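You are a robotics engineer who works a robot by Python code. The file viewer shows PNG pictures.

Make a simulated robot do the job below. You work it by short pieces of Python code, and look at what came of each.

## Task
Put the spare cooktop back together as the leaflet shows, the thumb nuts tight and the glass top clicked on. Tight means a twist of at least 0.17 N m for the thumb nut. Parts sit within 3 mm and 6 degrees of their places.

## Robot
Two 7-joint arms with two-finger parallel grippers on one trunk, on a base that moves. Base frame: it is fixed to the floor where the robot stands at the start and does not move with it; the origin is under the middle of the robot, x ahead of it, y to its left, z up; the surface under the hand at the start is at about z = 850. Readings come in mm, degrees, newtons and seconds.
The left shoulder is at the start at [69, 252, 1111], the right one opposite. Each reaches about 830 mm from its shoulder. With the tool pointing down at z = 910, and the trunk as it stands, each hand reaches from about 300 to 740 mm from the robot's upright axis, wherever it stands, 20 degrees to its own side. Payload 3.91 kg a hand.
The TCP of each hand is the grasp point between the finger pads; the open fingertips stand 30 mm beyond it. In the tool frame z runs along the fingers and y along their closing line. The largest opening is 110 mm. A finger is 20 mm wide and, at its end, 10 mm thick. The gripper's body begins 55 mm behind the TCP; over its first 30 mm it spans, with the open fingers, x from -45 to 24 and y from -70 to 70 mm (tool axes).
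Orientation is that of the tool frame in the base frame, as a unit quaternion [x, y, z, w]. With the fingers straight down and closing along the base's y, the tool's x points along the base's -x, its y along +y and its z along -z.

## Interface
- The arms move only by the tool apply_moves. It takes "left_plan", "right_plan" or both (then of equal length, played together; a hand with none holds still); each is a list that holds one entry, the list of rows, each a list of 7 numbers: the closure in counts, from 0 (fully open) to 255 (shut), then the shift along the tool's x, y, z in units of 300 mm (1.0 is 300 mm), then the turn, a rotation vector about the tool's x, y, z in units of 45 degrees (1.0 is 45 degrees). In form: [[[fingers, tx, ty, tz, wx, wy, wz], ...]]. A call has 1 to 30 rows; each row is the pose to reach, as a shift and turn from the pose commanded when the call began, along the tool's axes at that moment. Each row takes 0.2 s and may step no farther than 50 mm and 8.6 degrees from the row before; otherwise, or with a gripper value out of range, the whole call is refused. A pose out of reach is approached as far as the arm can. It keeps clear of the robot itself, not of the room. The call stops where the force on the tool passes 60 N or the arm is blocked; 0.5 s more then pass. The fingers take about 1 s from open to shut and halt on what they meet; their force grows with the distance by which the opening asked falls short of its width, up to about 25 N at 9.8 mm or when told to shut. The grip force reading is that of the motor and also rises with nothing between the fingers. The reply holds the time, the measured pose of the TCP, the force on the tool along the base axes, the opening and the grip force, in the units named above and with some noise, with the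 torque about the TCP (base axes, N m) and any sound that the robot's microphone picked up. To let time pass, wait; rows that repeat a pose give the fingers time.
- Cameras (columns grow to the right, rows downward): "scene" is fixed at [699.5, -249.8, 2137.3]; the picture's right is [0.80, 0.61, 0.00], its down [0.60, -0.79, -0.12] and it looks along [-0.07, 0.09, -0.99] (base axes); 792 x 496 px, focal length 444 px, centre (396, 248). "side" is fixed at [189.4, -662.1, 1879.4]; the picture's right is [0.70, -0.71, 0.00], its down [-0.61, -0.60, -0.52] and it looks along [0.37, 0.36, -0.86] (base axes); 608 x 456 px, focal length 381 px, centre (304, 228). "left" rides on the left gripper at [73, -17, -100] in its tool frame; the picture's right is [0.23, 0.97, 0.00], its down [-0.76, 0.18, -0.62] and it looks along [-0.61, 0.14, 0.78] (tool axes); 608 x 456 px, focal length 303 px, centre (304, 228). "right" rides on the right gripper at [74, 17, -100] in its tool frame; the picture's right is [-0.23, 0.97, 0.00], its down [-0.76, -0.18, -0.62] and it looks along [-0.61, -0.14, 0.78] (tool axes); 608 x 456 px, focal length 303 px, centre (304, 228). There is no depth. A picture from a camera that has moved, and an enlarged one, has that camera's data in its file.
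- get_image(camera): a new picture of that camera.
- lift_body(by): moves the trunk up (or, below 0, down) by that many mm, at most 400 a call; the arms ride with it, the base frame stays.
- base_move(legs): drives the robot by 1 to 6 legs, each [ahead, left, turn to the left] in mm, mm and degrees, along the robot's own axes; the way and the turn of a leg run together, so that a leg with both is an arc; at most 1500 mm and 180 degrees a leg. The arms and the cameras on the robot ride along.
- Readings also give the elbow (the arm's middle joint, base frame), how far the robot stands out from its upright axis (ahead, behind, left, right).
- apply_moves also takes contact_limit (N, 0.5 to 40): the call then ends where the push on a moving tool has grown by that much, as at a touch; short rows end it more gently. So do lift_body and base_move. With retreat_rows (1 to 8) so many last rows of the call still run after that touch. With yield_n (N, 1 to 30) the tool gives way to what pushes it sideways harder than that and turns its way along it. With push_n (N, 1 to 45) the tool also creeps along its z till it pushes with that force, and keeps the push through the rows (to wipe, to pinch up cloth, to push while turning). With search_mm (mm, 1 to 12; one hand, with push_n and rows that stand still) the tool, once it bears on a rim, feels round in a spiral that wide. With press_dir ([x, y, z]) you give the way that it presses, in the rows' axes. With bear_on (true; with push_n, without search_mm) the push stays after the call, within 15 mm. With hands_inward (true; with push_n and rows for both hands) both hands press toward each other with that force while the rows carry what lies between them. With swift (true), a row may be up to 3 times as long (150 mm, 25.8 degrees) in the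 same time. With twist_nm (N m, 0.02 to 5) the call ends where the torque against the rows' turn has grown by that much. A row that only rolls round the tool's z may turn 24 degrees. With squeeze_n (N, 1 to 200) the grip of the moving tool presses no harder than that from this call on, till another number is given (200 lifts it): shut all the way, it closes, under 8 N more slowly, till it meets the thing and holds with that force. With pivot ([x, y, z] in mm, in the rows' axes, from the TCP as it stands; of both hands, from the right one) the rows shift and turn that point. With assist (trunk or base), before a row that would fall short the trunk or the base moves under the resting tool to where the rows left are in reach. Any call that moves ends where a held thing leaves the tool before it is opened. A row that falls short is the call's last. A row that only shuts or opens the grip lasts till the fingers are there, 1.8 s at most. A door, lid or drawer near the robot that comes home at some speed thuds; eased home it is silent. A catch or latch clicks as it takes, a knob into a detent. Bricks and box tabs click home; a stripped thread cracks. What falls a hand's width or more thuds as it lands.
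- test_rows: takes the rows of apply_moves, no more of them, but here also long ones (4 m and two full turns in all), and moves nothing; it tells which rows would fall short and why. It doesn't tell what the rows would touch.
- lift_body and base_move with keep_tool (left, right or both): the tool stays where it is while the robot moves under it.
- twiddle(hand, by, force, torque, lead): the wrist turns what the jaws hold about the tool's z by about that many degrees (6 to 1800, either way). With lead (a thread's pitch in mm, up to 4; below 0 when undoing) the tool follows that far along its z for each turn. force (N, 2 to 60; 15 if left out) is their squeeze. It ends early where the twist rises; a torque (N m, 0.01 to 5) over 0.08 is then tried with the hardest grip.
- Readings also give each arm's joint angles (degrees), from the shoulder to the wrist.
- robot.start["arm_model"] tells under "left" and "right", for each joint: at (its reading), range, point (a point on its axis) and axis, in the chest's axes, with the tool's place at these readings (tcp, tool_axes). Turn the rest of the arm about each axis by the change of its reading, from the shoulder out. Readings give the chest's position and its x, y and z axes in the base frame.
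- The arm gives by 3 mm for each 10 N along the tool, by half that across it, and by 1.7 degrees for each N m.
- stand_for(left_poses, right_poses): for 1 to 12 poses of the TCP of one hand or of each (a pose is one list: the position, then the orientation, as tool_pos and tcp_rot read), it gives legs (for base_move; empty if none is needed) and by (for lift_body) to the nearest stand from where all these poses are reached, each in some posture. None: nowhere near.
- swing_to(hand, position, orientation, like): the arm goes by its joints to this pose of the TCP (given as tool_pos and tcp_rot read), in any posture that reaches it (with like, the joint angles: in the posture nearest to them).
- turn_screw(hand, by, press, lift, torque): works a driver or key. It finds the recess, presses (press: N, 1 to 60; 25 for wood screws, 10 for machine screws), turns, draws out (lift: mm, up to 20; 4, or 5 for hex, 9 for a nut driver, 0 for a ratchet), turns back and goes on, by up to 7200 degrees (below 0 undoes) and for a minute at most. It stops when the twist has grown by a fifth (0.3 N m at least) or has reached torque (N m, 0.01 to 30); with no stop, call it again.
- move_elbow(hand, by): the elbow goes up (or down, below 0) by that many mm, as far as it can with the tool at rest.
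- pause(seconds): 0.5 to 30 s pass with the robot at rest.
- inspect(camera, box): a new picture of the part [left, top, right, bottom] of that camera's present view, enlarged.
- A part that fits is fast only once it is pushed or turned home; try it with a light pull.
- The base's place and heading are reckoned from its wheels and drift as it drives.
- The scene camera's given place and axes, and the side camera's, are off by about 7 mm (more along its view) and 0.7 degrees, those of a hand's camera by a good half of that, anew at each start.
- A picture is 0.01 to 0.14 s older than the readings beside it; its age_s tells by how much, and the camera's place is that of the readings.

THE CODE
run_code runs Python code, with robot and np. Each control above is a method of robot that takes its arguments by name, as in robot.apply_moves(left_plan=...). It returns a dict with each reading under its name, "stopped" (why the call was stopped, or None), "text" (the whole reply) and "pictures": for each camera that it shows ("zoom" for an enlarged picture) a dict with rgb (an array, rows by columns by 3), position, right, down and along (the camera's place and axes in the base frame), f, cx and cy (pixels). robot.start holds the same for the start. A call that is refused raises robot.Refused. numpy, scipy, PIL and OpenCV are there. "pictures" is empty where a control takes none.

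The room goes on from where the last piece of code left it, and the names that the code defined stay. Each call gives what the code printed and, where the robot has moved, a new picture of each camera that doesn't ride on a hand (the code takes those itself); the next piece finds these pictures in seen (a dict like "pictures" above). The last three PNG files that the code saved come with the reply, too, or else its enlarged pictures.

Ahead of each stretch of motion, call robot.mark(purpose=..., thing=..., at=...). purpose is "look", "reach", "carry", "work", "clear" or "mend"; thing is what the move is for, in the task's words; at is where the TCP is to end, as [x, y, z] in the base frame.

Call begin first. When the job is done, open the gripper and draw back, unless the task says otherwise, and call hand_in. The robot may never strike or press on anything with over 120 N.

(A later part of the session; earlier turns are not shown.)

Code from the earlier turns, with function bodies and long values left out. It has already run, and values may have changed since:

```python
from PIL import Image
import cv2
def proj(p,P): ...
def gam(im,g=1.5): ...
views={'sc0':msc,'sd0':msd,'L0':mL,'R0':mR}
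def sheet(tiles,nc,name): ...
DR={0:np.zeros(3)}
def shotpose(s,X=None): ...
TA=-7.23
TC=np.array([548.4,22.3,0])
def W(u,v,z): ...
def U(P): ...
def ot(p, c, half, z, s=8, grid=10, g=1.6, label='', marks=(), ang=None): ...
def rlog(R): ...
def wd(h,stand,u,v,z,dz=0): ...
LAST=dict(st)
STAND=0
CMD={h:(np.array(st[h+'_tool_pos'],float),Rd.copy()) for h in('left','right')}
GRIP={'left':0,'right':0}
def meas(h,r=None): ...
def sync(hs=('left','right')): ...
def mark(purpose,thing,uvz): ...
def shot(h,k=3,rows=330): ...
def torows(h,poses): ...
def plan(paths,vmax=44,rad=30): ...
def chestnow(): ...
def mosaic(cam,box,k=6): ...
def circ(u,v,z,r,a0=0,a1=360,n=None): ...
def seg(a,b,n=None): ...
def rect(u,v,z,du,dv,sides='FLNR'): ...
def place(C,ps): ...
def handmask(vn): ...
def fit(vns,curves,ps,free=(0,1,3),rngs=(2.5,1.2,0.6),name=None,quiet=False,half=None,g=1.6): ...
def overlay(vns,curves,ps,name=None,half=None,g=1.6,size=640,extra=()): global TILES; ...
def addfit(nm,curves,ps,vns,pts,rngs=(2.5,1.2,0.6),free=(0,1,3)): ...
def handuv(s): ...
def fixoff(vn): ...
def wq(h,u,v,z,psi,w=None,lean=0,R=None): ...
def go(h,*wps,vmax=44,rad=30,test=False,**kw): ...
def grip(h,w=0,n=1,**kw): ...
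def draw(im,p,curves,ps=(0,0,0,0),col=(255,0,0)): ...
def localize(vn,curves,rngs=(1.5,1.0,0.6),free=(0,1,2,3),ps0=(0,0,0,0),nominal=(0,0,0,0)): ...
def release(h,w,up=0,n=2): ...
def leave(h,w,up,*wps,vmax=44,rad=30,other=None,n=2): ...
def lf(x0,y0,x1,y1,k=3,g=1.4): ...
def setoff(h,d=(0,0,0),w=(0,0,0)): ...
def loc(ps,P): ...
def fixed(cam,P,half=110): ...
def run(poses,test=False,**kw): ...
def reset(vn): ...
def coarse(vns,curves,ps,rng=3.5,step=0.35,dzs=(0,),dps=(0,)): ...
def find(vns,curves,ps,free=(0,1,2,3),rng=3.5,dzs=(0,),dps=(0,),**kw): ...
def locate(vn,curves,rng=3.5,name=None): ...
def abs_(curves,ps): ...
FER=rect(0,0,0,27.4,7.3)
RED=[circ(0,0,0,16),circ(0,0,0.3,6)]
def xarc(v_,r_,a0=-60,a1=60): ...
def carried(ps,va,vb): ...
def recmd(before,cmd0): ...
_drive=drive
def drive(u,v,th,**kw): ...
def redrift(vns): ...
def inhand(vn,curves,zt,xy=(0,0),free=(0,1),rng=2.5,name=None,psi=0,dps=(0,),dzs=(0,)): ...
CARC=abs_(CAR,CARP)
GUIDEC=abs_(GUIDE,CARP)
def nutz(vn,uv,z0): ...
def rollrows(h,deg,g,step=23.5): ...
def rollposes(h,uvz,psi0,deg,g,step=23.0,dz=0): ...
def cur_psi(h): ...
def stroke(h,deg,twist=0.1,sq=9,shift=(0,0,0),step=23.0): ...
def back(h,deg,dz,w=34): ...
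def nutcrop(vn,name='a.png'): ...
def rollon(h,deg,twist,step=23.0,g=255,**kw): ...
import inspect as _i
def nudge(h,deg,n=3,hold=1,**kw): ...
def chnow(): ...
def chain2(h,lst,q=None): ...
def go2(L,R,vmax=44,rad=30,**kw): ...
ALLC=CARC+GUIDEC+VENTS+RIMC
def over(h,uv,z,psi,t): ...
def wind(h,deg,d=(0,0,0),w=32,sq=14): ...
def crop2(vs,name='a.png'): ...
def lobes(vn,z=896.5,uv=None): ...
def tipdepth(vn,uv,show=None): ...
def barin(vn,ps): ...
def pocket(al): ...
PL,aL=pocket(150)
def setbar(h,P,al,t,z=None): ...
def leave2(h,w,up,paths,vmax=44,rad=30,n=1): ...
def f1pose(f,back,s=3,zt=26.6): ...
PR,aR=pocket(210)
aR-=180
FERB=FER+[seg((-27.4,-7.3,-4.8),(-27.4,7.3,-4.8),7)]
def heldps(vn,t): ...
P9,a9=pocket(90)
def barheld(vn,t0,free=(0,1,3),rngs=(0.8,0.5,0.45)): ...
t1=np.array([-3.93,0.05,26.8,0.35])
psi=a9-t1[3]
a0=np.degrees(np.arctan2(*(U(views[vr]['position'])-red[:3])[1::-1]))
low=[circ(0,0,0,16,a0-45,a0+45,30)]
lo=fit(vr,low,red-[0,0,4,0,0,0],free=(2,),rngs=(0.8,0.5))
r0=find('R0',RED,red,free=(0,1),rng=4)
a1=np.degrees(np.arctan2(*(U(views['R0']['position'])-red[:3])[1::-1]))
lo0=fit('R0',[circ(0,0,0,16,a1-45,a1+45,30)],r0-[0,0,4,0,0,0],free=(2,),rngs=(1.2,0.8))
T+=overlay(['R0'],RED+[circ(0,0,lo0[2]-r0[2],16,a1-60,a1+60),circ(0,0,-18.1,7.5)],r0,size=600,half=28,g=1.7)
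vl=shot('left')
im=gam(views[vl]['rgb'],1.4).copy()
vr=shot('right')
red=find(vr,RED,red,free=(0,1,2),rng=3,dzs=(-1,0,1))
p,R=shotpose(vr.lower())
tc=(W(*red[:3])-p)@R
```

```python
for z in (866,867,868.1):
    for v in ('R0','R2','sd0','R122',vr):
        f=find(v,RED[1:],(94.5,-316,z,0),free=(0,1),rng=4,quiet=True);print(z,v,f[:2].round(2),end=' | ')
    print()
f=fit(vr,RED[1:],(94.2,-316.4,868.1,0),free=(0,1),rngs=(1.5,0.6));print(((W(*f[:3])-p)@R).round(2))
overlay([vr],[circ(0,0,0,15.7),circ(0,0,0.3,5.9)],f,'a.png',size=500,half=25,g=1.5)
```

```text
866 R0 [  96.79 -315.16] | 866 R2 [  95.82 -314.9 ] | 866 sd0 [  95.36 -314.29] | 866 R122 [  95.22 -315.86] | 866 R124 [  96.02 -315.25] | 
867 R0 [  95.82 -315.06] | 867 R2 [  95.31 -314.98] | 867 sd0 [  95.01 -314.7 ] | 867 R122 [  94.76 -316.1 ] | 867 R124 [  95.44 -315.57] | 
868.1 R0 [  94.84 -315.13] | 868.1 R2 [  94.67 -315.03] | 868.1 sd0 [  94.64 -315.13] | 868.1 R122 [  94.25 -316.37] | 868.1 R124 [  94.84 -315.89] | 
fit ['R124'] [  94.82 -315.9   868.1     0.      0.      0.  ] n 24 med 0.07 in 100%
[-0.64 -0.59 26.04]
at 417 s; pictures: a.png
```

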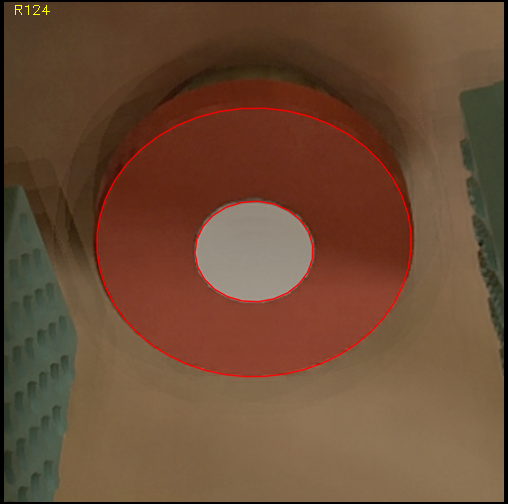

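```python
p,R=CMD['right'];pn=p+R@np.array([-0.5,-0.4,0.7])
r=run({'right':[(pn,R,GRIP['right']),(pn,R,255)]},squeeze_n=200)
v0=shot('right');fixoff(v0);p,R=shotpose(v0.lower());f=find(v0,RED[1:],(94.8,-315.9,868.1,0),free=(0,1),rng=2);tc=(W(*f[:3])-p)@R;print(tc.round(2))
mark('carry','sensor cap',(95,-316,965))
hu=handuv(v0)[0]
r=run(plan({'right':[wq('right',hu[0],hu[1],925,40),wq('right',hu[0],hu[1]+5,965,40)],'left':[wq('left',170,70,970,90)]},vmax=22))
vr=shot('right');ps,tc2=inhand(vr,RED[1:],tc[2],tc[:2])
Image.fromarray(gam(views[vr]['rgb'][150:800,500:1400],1.4)).save('a.png')
z1=robot.inspect(camera='scene',box=[230,80,450,260])['pictures']['zoom']['rgb'];z2=robot.inspect(camera='side',box=[80,170,320,410])['pictures']['zoom']['rgb']
Image.fromarray(gam(z1,1.5)).save('b.png');Image.fromarray(gam(z2,1.5)).save('c.png')
```

```text
t 417.9 stopped: None ["right joints allow a turn about the tool's z of: [140.0, -200.0]"]
 r uvz [  95.8 -316.6  893.3] psi 39.9 tilt [-0.   0.1] m-c [-0.2 -0.   0.2] [ 0.2 -0.1  0.4] w 30.8 gf 24.9 F [0.0, 0.3, -0.1] T [0.05, -0.01, 0.01] q [104, 60, -79, 117, 83, -92, 28]
hand right (array([  95.19, -315.85,  893.5 ]), np.float64(39.97), array([-0.04,  0.08])) off [-0.76  0.64  0.41] [ 0.22 -0.06  0.49]
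fit ['R125'] [  95.07 -316.2   868.1     0.      0.      0.  ] n 24 med 0.03 in 100%
[ 0.33 -0.23 25.4 ]
t 420.0 stopped: None ["left joints allow a turn about the tool's z of: [120.0, -220.0]", "right joints allow a turn about the tool's z of: [140.0, -200.0]"]
 r uvz [  94.9 -310.   963.9] psi 39.9 tilt [0.1 0.2] m-c [-0.8  1.6 -0.7] [ 0.3 -0.2  0.3] w 30.8 gf 25.1 F [0.3, 1.0, 0.3] T [-0.01, 0.0, -0.02] q [111, 59, -74, 117, 91, -100, 29]
 l uvz [170.   69.1 970.3] psi 89.6 tilt [-0.1  0.2] m-c [ 0.5 -0.9 -1.6] [-0.1  0.3  0.2] w 23.3 gf 0.1 F [0.3, 0.9, 0.1] T [0.0, 0.0, 0.0] q [124, 14, -92, 67, -85, 92, -49]
fit ['R126'] [  94.95 -309.83  938.47    0.      0.      0.  ] n 24 med 0.04 in 100%
in tool [ 0.33 -0.24 25.4 ]
at 420 s; pictures: scene, side, a.png, b.png, c.png
```

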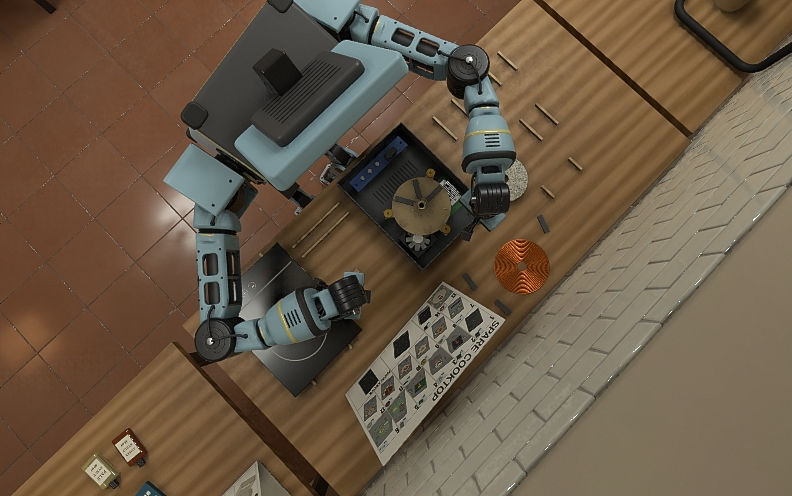

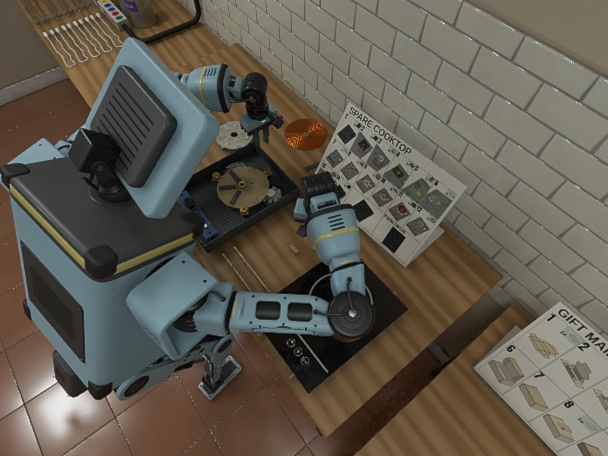

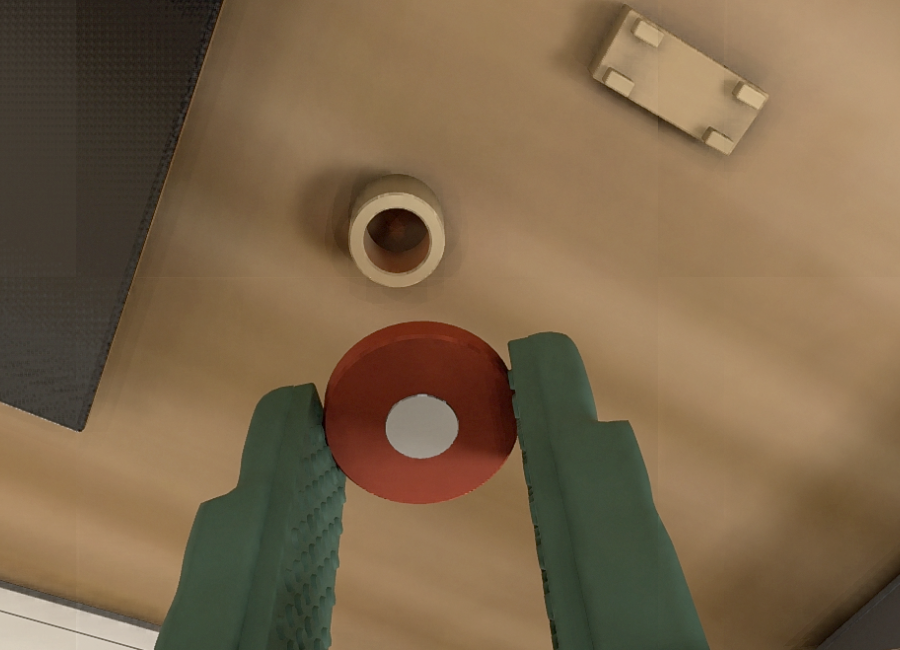

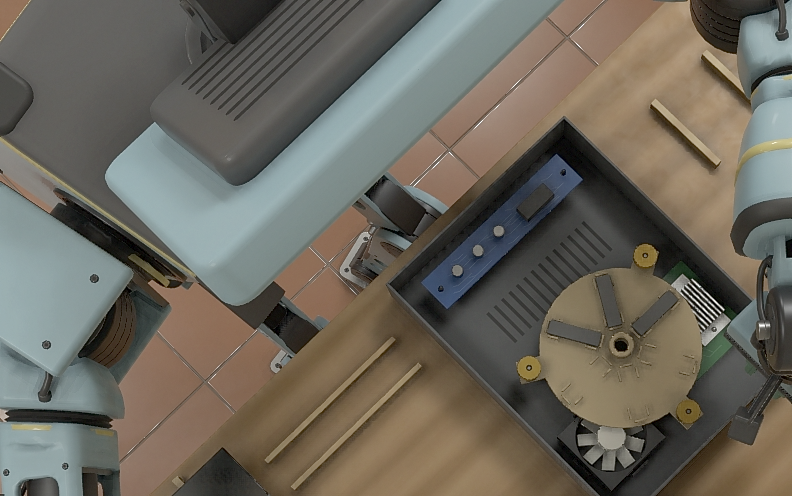

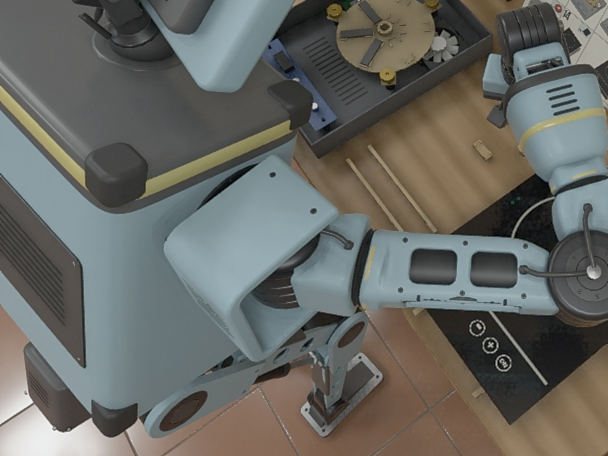

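```python
print(DR,STAND,TA,TC)
B=(-385,-100,-30)
for n,x in dict(f5=(407,-25,881),f4=(290,-40,881),f3=(326,219,881),p270=(40.6,-50,914),p330=(84,-25,914),hold=(170,70,970),mica=(151,235,890),coil=(330,84,881),hubL=(40,47,920),hubN=(0,24,920),hubF=(64,41,920)).items(): print(n,round(wd('left',B,*x)))
print(wd('right',B,40.6,0,925),wd('right',B,95,-310,965))
```

```text
{0: array([0., 0., 0.]), 1: array([-2.47298741,  1.35789223,  0.08050741]), 2: array([-2.47298741,  1.35789223,  0.08050741]), 3: array([-2.4825559 , -0.80162554,  0.01678177])} 3 -7.324267361205454 [548.85196711  22.29896073   0.09762875]
f5 621
f4 510
f3 546
p270 278
p330 307
hold 376
mica 385
coil 534
hubL 245
hubN 212
hubF 270
606.6309264029784 552.6907893693447
at 420 s; pictures: none, as the robot has not moved
```

```python
mark('reach','ferrite bar',(170,70,970))
mc={h:(CMD[h][0]-meas(h)[0],CMD[h][1].copy()) for h in CMD};c0=dict(CMD);b0=LAST
r=_drive(-385,-100,-30,keep_tool='both')
for h in CMD: print(h,(meas(h)[0]-meas(h,b0)[0]).round(1),np.degrees(rlog(meas(h)[1]@meas(h,b0)[1].T)).round(1))
print(r['text'][-700:])
```

```text
leg [13.2 27.7] -41.3
t 426.4 stopped: None []
 l uvz [172.   58.6 971.3] psi 88.3 tilt [-0.   0.5] m-c [ 51.4 394.   -0.6] [ 0.2  0.2 40.7] w 23.3 gf 0.1 F [-0.1, 0.1, -0.6] T [0.03, 0.03, -0.02] q [125, 83, -91, 119, -86, 96, -25]
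 r uvz [  90.8 -319.8  964.1] psi 38.7 tilt [-0.  -0.3] m-c [259.  223.1  -0.5] [-0.1 -0.  41. ] w 30.8 gf 25.1 F [0.2, -0.5, -0.2] T [-0.02, -0.03, 0.01] q [115, 0, -80, 72, 84, -99, 2]
[156.9, -29.9, -37.8] wanted [156.7 -26.9] [192.1, -58.9, 1130.9] [584.0, 296.0, 646.0, 309.0]
left [  0.6 -10.7   1. ] [ 0.2 -0.1 -1.3]
right [-5.4 -9.2  0.2] [-0.4  0.1 -1.2]
]
left_width: 23.3
left_grip_force: 0.1
left_joint angles: [125.4, 83.0, -90.6, 118.9, -86.2, 95.8, -24.9]
left_elbow: [617.7, 341.6, 1126.6]
right_tool_pos: [600.5, -305.7, 964.2]
right_tcp_rot: [-0.27, 0.963, -0.002, -0.001]
right_ft_force: [0.2, -0.5, -0.2]
right_torque: [-0.02, -0.03, 0.01]
right_width: 30.8
right_grip_force: 25.1
right_joint angles: [115.4, -0.1, -80.0, 72.4, 84.2, -98.8, 2.5]
right_elbow: [331.6, -451.5, 1113.0]
trunk travel left (down, up): [-385.0, 129.0]
robot x, y, heading: [156.9, -29.9, -37.8]
stands out: [584.0, 296.0, 646.0, 309.0]
chest position: [192.1, -58.9, 1130.9]
chest axes: [[0.6955, -0.5423, -0.4713], [0.6149, 0.7886, 0.0001], [0.3716, -0.2899, 0.882]]
at 426 s; pictures: scene, side
```

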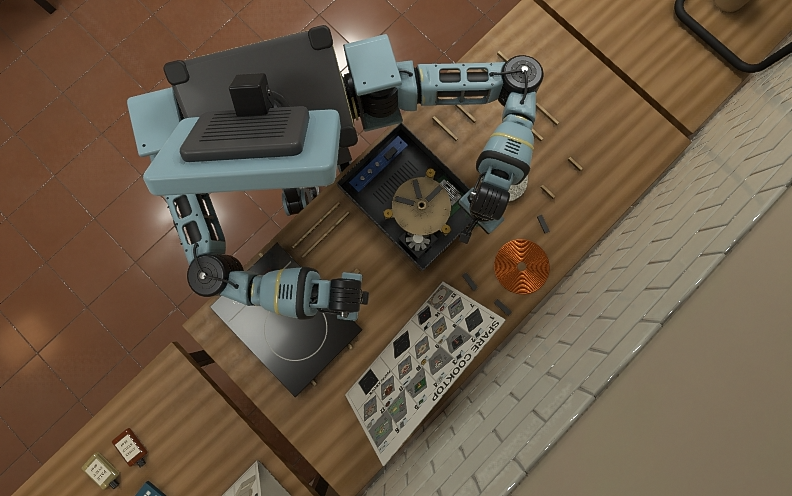

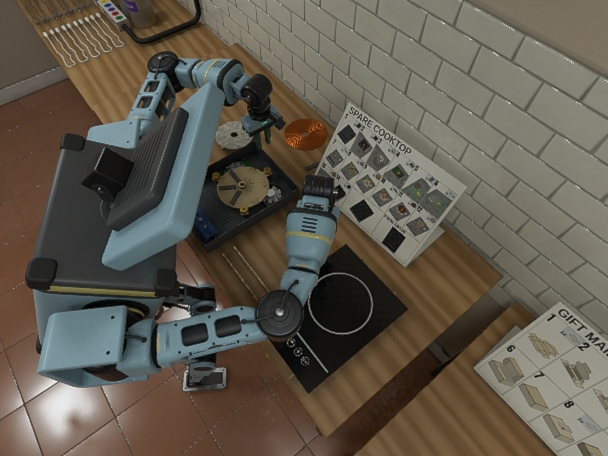

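```python
sync();vl=shot('left');vr=shot('right')
reset(vl);c=coarse(vl,ALLC,(0,0,0,0),14,step=0.6,dps=(-2,-1.5,-1,-0.5,0,0.5,1,1.5));print(c)
localize(vl,ALLC,ps0=coarse(vl,ALLC,c,1.5,dzs=(-1.2,0,1.2),dps=(-.25,0,.25)),rngs=(0.9,0.6,0.45))
Image.fromarray(draw(gam(views[vl]['rgb'],1.5).copy(),views[vl],ALLC)).resize((1216,660)).save('a.png')
redrift([vl]);reset(vr);print(handuv(vr));fixoff(vr)
f=find(vr,[circ(0,0,0,11.7),circ(0,0,0,8)],(95,-316,863.5,0),free=(0,1),rng=10,name='b.png',half=25)
```

```text
[ 1.6 -2.   0.  -1.   0.   0. ]
fit ['L127'] [ 1.75 -2.32  0.64 -0.87  0.    0.  ] n 555 med 0.13 in 89%
hand left (array([169.54,  63.  , 970.44]), np.float64(89.19), array([-0.02,  0.46])) off [-2.45  4.45 -0.86] [-0.03 -0.01  0.86]
drift [-3.6   1.68  0.89]
hand left (array([169.54,  63.  , 970.44]), np.float64(89.19), array([-0.02,  0.46])) off [ 0.24 -0.47 -0.86] [-0.03 -0.01 -0.02]
(array([  93.8 , -316.2 ,  964.51]), np.float64(39.58), array([ 0.03, -0.28]))
hand right (array([  93.8 , -316.2 ,  964.51]), np.float64(39.58), array([ 0.03, -0.28])) off [-0.06 -0.09  0.41] [-0.03 -0.05  0.04]
fit ['R128'] [  96.74 -315.31  863.5     0.      0.      0.  ] n 44 med 0.23 in 70%
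at 426 s; pictures: a.png, b.png
```

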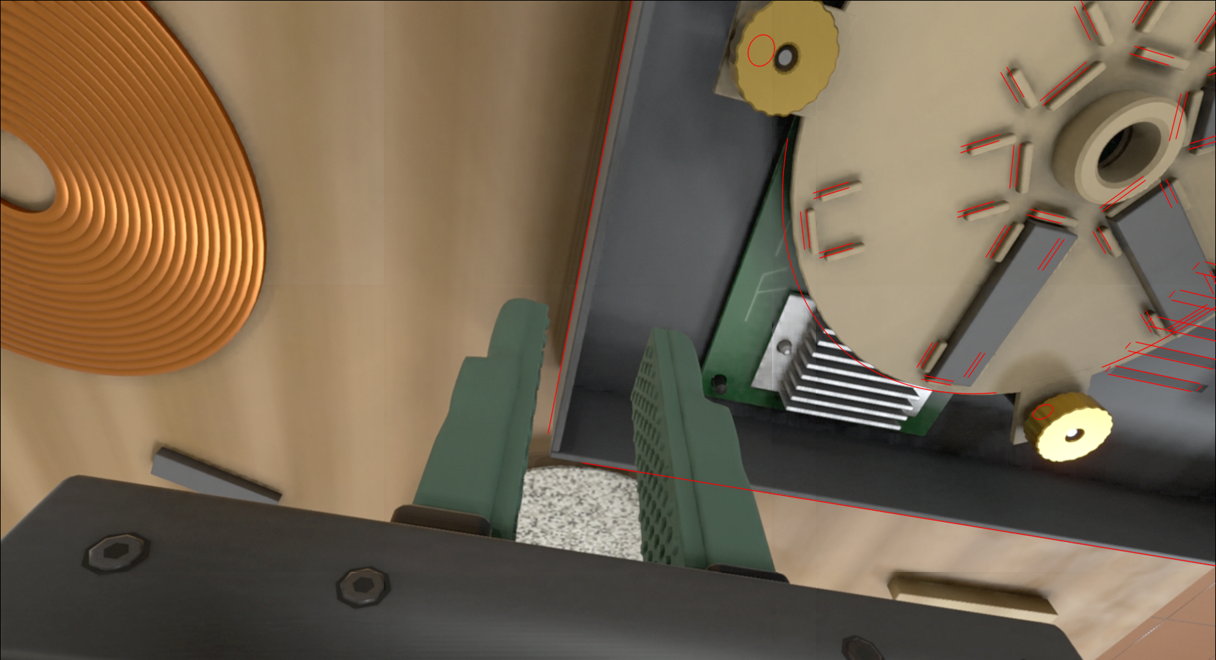

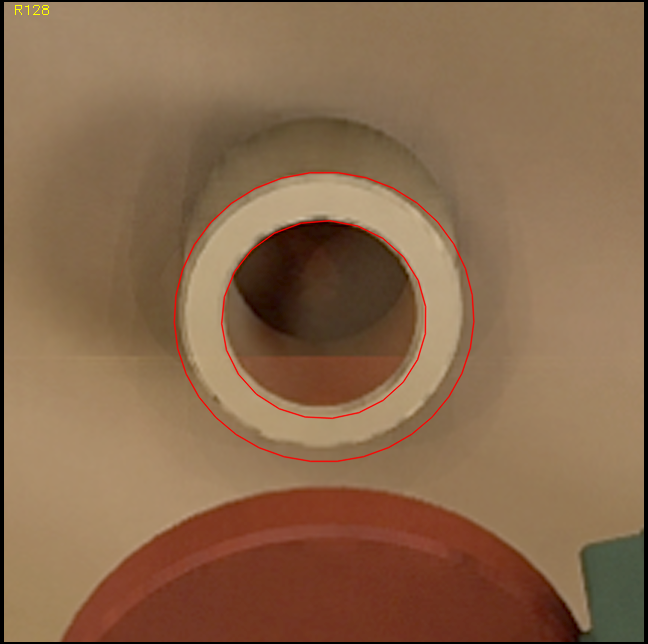

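```python
reset(vl);CC=CARC+GUIDEC
c=coarse(vl,CC,(0,0,0,0),4,step=0.3,dzs=(-2,-1,0,1,2),dps=(-1,-0.5,0,0.5,1));print(c)
localize(vl,CC,ps0=c,rngs=(0.9,0.6,0.45))
localize(vl,ALLC,rngs=(0.6,0.45))
Image.fromarray(draw(gam(views[vl]['rgb'],1.5).copy(),views[vl],ALLC)).resize((1216,660)).save('a.png')
redrift([vl]);reset(vr);fixoff(vr)
f=find(vr,[circ(0,0,0,11),circ(0,0,0,7.6)],(95,-316,863.5,0),free=(0,1),rng=6)
```

```text
[-3.7 -0.1  1.   0.   0.   0. ]
fit ['L127'] [-2.46 -0.67  1.97  0.27  0.    0.  ] n 274 med 0.17 in 80%
hand left (array([172.29,  62.87, 969.12]), np.float64(88.92), array([-0.02,  0.46])) off [ 3.   -0.6  -2.19] [-0.03 -0.01 -0.29]
fit ['L127'] [-0.18  0.2  -0.45 -0.22  0.    0.  ] n 502 med 0.14 in 83%
hand left (array([172.22,  63.34, 969.57]), np.float64(89.14), array([-0.02,  0.46])) off [ 2.93 -0.12 -1.73] [-0.03 -0.01 -0.06]
drift [-0.94  1.82  0.85]
hand left (array([172.22,  63.34, 969.57]), np.float64(89.14), array([-0.02,  0.46])) off [ 0.24 -0.47 -1.73] [-0.03 -0.01 -0.02]
hand right (array([  96.19, -315.8 ,  964.51]), np.float64(39.53), array([ 0.03, -0.28])) off [-0.06 -0.09  0.41] [-0.03 -0.05  0.04]
fit ['R128'] [  98.71 -315.38  863.5     0.      0.      0.  ] n 57 med 0.07 in 96%
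at 426 s; pictures: a.png
```

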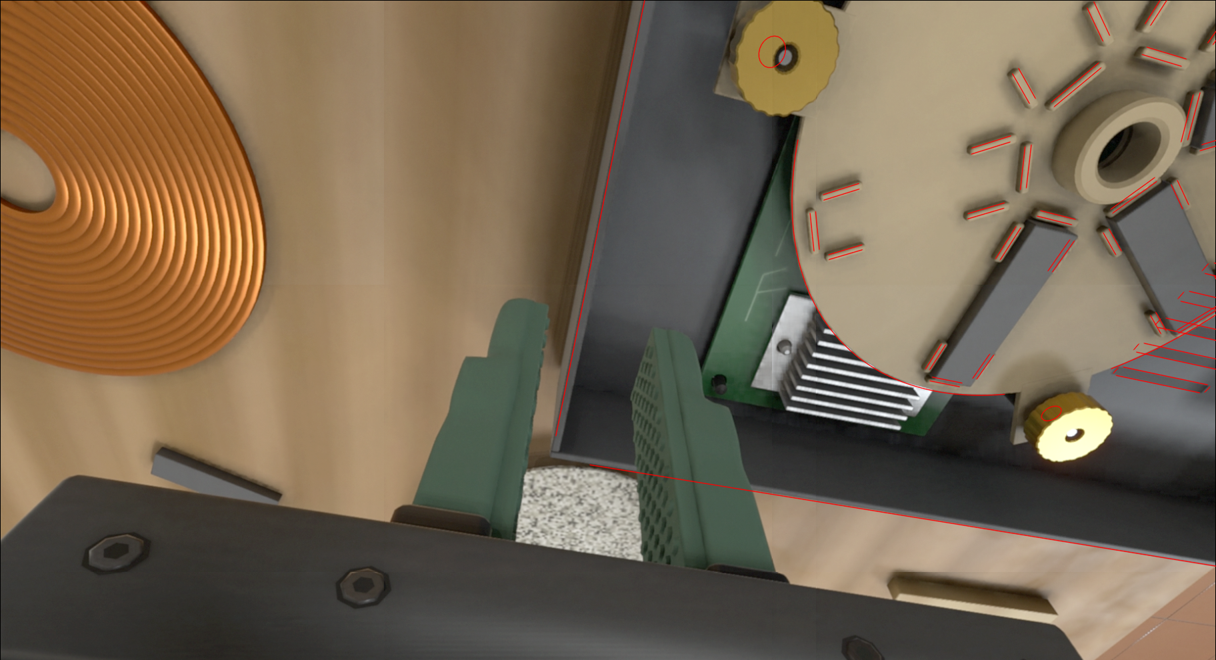

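```python
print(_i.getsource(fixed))
sc=fixed('scene',W(400,-30,880),200);sd=fixed('side',W(400,-30,900),200)
print(type(sc))
sheet([ot(x,(380,20),(200,220),850,s=2,grid=40,g=1.3) for x in (sc,sd)],2,'a.png')
```

```text
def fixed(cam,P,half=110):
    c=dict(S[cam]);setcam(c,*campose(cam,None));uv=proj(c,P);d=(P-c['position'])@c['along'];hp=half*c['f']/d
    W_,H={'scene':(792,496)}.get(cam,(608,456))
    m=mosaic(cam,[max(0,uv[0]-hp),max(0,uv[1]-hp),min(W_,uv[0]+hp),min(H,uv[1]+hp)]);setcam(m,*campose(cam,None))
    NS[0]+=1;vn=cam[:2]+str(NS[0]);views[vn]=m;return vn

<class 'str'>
at 426 s; pictures: a.png
```

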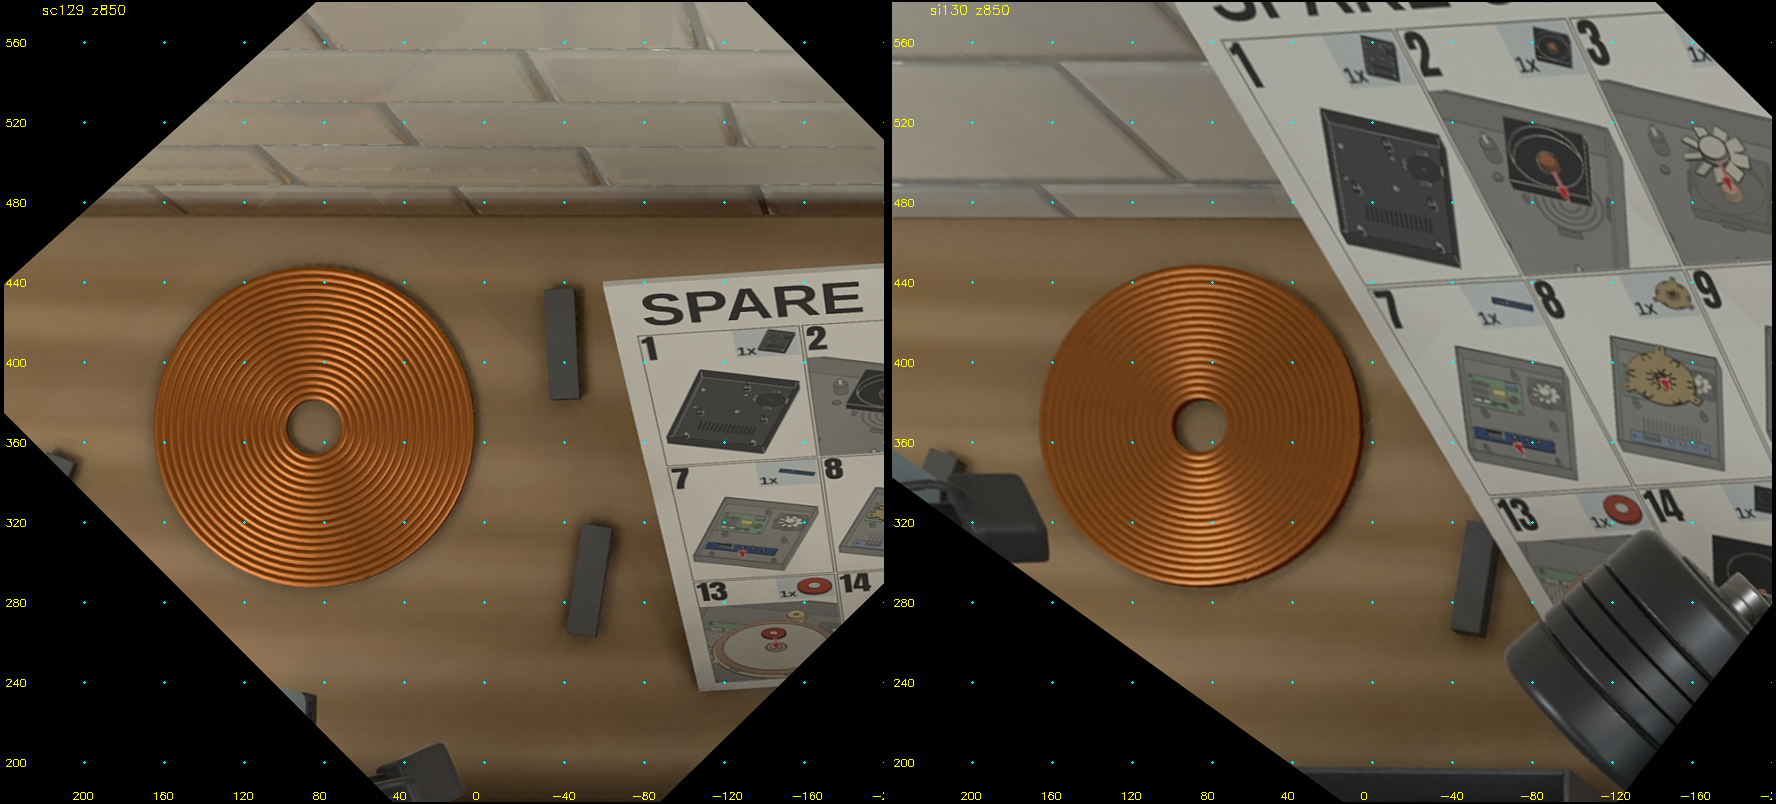

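```python
mark('reach','ferrite bar',(326,222,910))
setoff('left',(0.3,-0.5,-0.8))
r=go('left',(312,208,965,155,26),(326,222,910,159,26))
vl=shot('left');fixoff(vl)
f3=find(vl,FERB,(326,222,854.8,159),free=(0,1,3),rng=6,dps=(-4,-2,0,2,4));fit(vl,FERB,f3,free=(0,1,2,3),rngs=(0.6,0.45))
Image.fromarray(draw(gam(views[vl]['rgb'],1.3).copy(),views[vl],FERB,f3)).resize((1216,660)).save('a.png')
```

```text
t 429.3 stopped: None ["left joints allow a turn about the tool's z of: [170.0, -170.0]"]
 l uvz [328.2 220.3 910. ] psi 159.0 tilt [0.1 0.2] m-c [ 2.2 -2.5 -0.8] [ 0.2 -0.2 -0. ] w 25.6 gf 0.1 F [-0.3, -0.2, 0.6] T [0.0, -0.01, 0.0] q [115, 80, -91, 74, -90, 86, 3]
hand left (array([328.27, 220.6 , 909.81]), np.float64(158.92), array([0.2 , 0.21])) off [ 2.57 -1.9  -0.99] [ 0.21 -0.2  -0.08]
fit ['L131'] [327.7  221.64 854.8  158.62   0.     0.  ] n 71 med 0.08 in 99%
fit ['L131'] [327.21 221.75 853.49 158.52   0.     0.  ] n 74 med 0.05 in 96%
at 429 s; pictures: scene, side, a.png
```

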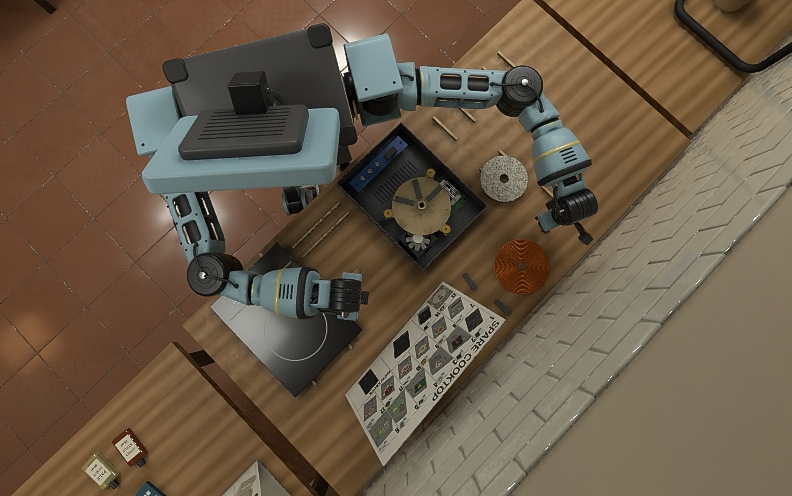

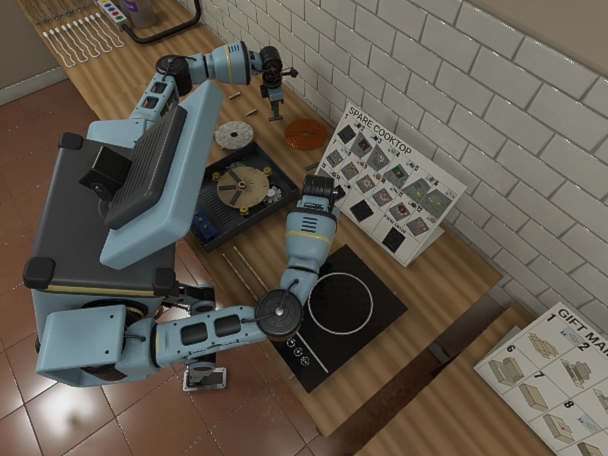

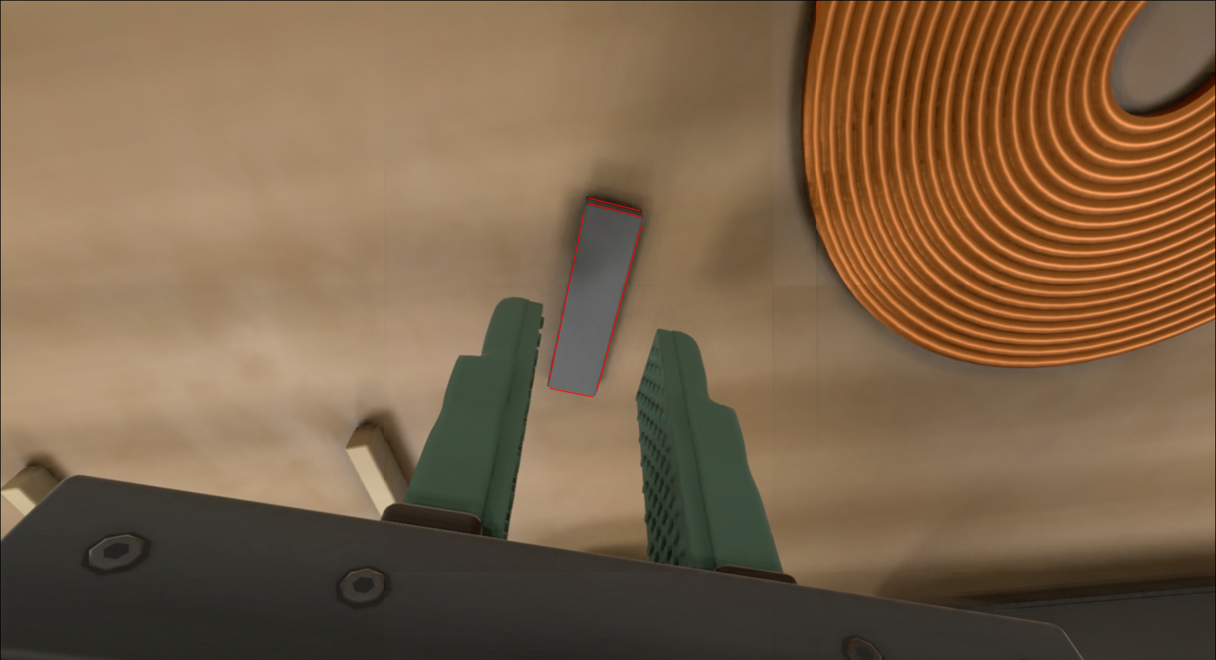

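```python
def takebar(h,f,dz=0,side=0):
    """down beside the bar, set the depth from the picture, shut"""
    mark('reach','ferrite bar',(f[0],f[1],881))
    go(h,(f[0],f[1],881.3+dz,f[3]),vmax=20)
    v=shot(h);fixoff(v);f=find(v,FERB,f,free=(0,1,3),rng=3,quiet=True);f=fit(v,FERB,f,free=(0,1,2,3),rngs=(0.6,0.45));p,R=shotpose(v.lower());t=(W(*f[:3])-p)@R;print('in tool',t.round(2))
    d=np.array([np.clip(t[0],-3,3) if abs(t[0])>1 else 0,0,np.clip(t[2]-26.0,-1,2.5) if abs(t[2]-26.0)>0.6 else 0]);p,R=CMD[h];pn=p+R@d
    run({h:([(pn,R,GRIP[h])] if d.any() else [])+[(pn,R,255)]},squeeze_n=15)
    v=shot(h);fixoff(v);t0=np.r_[t[0]-d[0],0,t[2]-d[2],0];ps,t=barheld(v,t0,free=(0,1,2,3),rngs=(1.2,0.6,0.45))
    overlay([v],FERB,ps,'a.png',size=500,half=42,g=1.2);return t
t3=takebar('left',f3,-0.5)
```

```text
t 430.5 stopped: None ["left joints allow a turn about the tool's z of: [170.0, -170.0]"]
 l uvz [324.8 223.3 881.9] psi 159.0 tilt [-0.  -0.2] m-c [-0.4 -0.1  0.1] [-0.  -0.2  0.3] w 25.6 gf 0.0 F [0.3, 0.5, 0.1] T [-0.04, 0.03, -0.01] q [111, 80, -92, 73, -88, 82, 2]
hand left (array([325.61, 223.26, 881.35]), np.float64(158.91), array([-0.06, -0.2 ])) off [ 0.48 -0.28 -0.44] [ 0.01 -0.13  0.21]
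fit ['L132'] [327.21 221.87 855.19 158.46   0.     0.  ] n 72 med 0.08 in 96%
in tool [ 1.98  0.63 26.17]
t 431.6 stopped: None ["left joints allow a turn about the tool's z of: [170.0, -170.0]"]
 l uvz [328.4 223.7 881.7] psi 158.9 tilt [-0.1 -0.2] m-c [ 1.6  0.6 -0.1] [-0.  -0.1  0.2] w 14.4 gf 13.2 F [0.3, -0.2, -0.2] T [-0.01, -0.02, 0.01] q [111, 79, -92, 72, -88, 82, 2]
hand left (array([328.42, 222.57, 880.96]), np.float64(158.87), array([-0.13, -0.21])) off [ 1.44 -0.25 -0.83] [-0.   -0.07  0.17]
bar [328.38 222.95 856.02 159.32] in tool [-0.15 -0.44 24.93] dpsi 0.45 | by old grip [328.36 222.47 854.79 158.87]
at 432 s; pictures: scene, side, a.png
```

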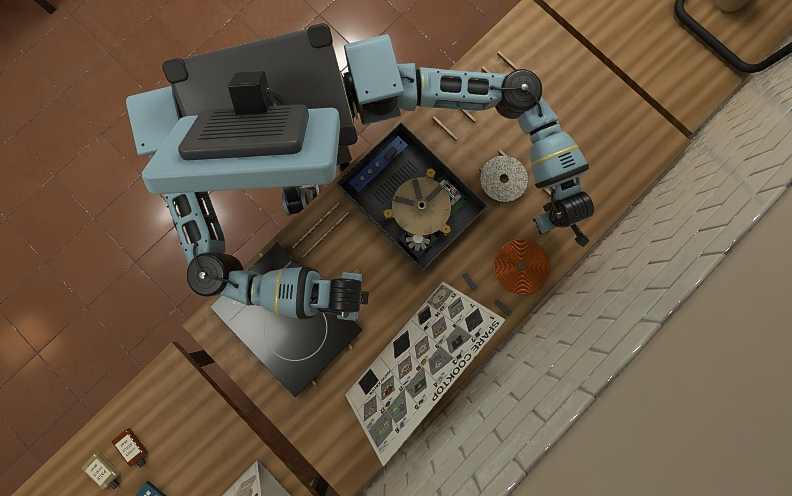

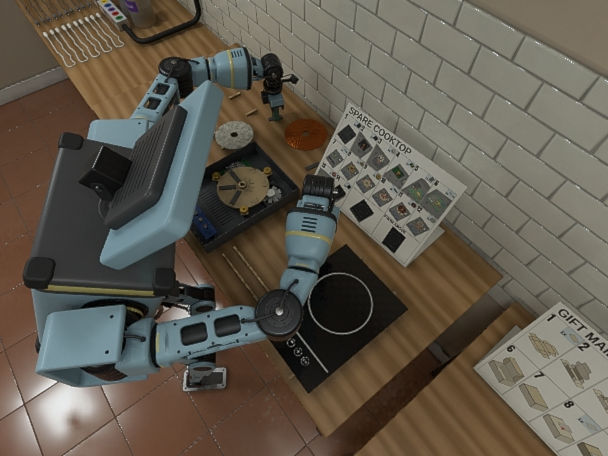

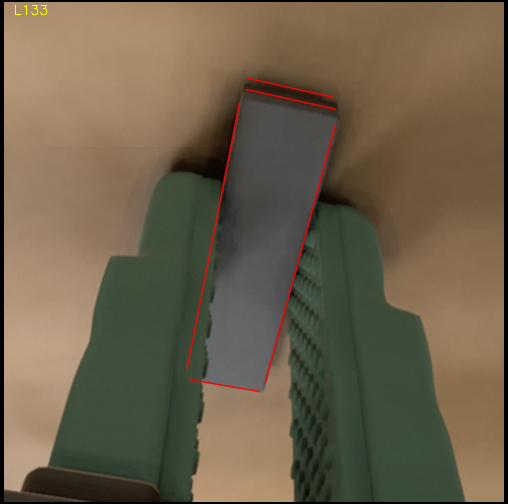

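```python
def barheld(vn,t0,free=(0,1,3),rng=1.5):
    p,R=shotpose(vn.lower());ps0=heldps(vn,t0);ps=fit(vn,FERB,coarse(vn,FERB,ps0,rng,step=0.25),free=free,rngs=(0.5,0.4),quiet=True);t=(W(*ps[:3])-p)@R
    d=ps[3]-ps0[3]+t0[3];print('bar',ps[:4].round(2),'in tool',t.round(2),'dpsi %.2f'%d,'| by old grip',ps0[:4].round(2));return ps,np.r_[t,d]
ps,t3=barheld('L133',np.array([-1,0,26.1,0.2]));T=overlay(['L133'],FERB,ps,size=500,half=42,g=1.2)
P27,a27=pocket(270);a27-=180
mark('carry','ferrite bar',(*P27,922))
o=over('left',P27,922,a27-t3[3],t3);setoff('left',(0.3,-0.5,-0.5))
r=go('left',(322,216,960,156),(o[0]+25,o[1]+22,962,96),(o[0],o[1],945,o[3]),o)
vl=shot('left');locate(vl,ALLC,4.5,'b.png');Image.open('b.png').resize((1216,660)).save('b.png')
ps,t=barheld(vl,t3,rng=0.5);print(P27,a27);sheet(T+overlay([vl],FERB,ps,size=500,half=42,g=1.2),2,'a.png')
```

```text
bar [327.91 223.01 854.86 159.31] in tool [-0.61 -0.33 26.1 ] dpsi 0.44 | by old grip [327.42 222.84 854.86 159.07]
t 434.7 stopped: None ["left joints allow a turn about the tool's z of: [180.0, -160.0]"]
 l uvz [ 41.2 -51.9 921.3] psi 89.7 tilt [ 0.1 -0.1] m-c [ 1.  -2.  -1.2] [-0.1 -0.1  0.2] w 14.1 gf 13.5 F [0.3, 0.3, -0.1] T [-0.02, -0.02, -0.03] q [122, 66, -95, 140, -91, 88, 13]
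fit ['L134'] [ 1.24 -0.19 -0.33  0.1   0.    0.  ] n 696 med 0.11 in 96%
hand left (array([ 40.51, -51.79, 921.02]), np.float64(89.5), array([ 0.04, -0.13])) off [ 0.62 -1.81 -1.48] [-0.13 -0.04  0.07]
bar [ 40.79 -50.46 894.92  90.3 ] in tool [-1.39 -0.25 26.1 ] dpsi 0.81 | by old grip [ 40.87 -51.24 894.92  89.94]
[ 40.52931018 -49.87643378] 89.8716162754697
at 435 s; pictures: scene, side, b.png, a.png
```

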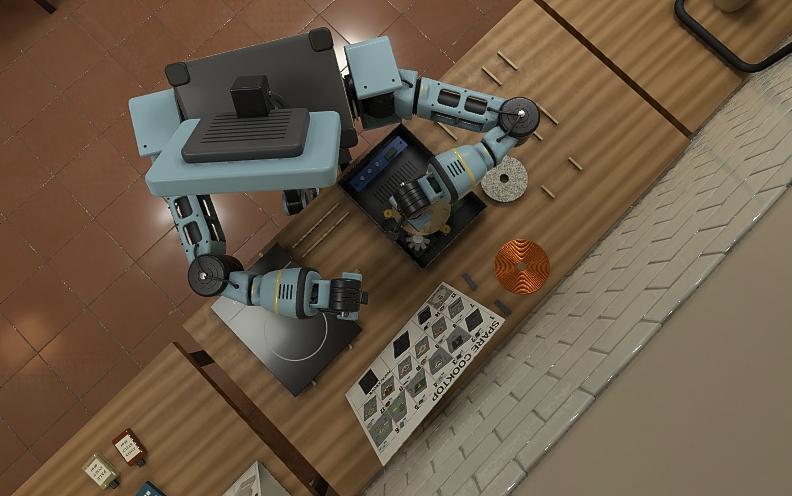

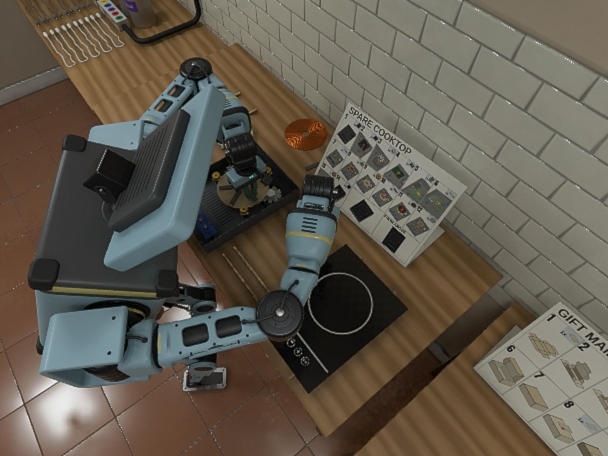

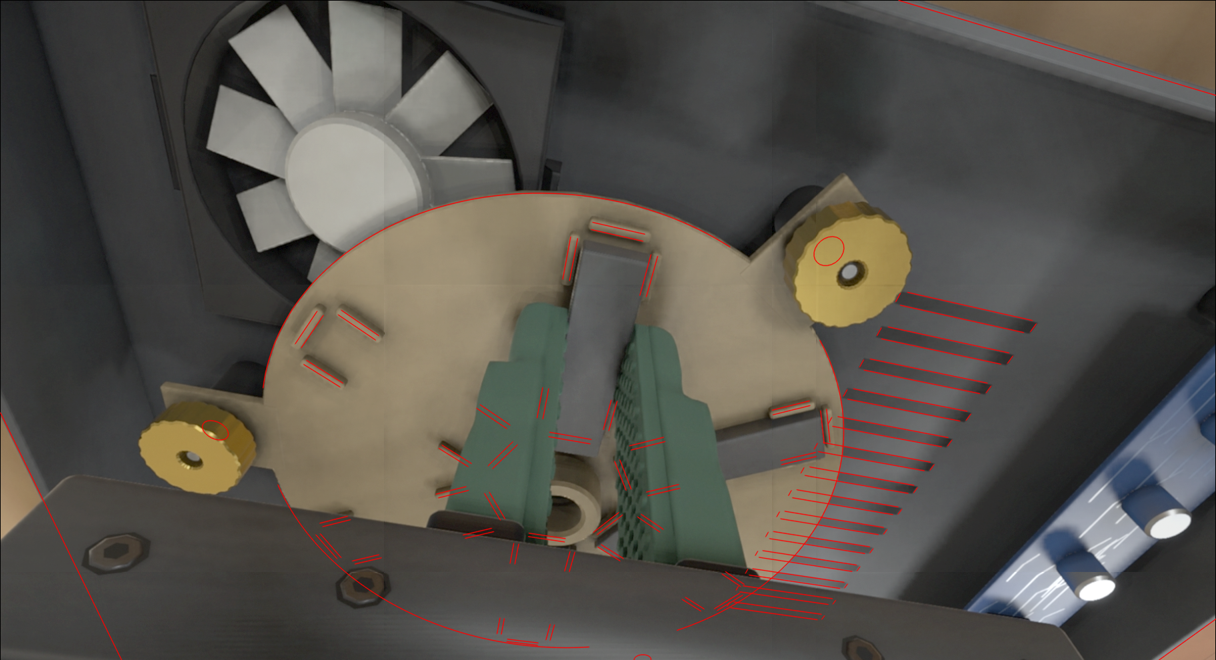

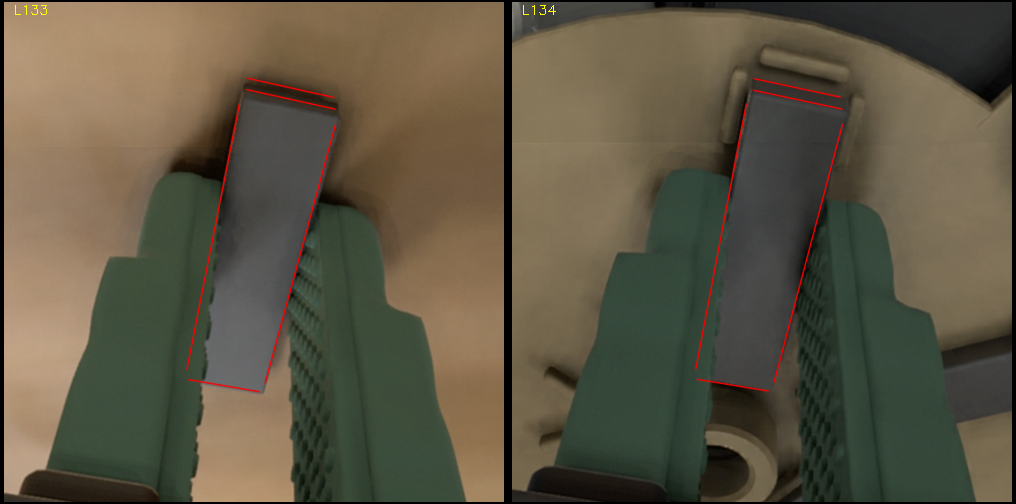

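```python
def barzoom(vn,t,name=None):
    ps=heldps(vn,t);p=views[vn];out=[]
    for x in(-27.4,27.4):
        c=place(np.array([[x,0,0]]),ps)[0];uv=proj(p,c).astype(int);k=5
        im=cv2.resize(gam(p['rgb'][uv[1]-40:uv[1]+40,uv[0]-60:uv[0]+60],1.5),None,fx=k,fy=k,interpolation=cv2.INTER_CUBIC).copy()
        for cu in FERB:
            q=(proj(p,place(cu,ps))-[uv[0]-60,uv[1]-40])*k
            for a in q[::2]: cv2.circle(im,(int(a[0]),int(a[1])),1,(255,0,0),-1)
        out.append(im)
    return out
sheet(barzoom('L132',np.array([1.98,0.63,26.17,-0.45]))+barzoom('L133',np.array([-1.0,-0.3,26.1,0.4]))+barzoom(vl,np.array([-1.0,-0.3,26.1,0.4])),2,'a.png')
```

```text
at 435 s; pictures: a.png
```

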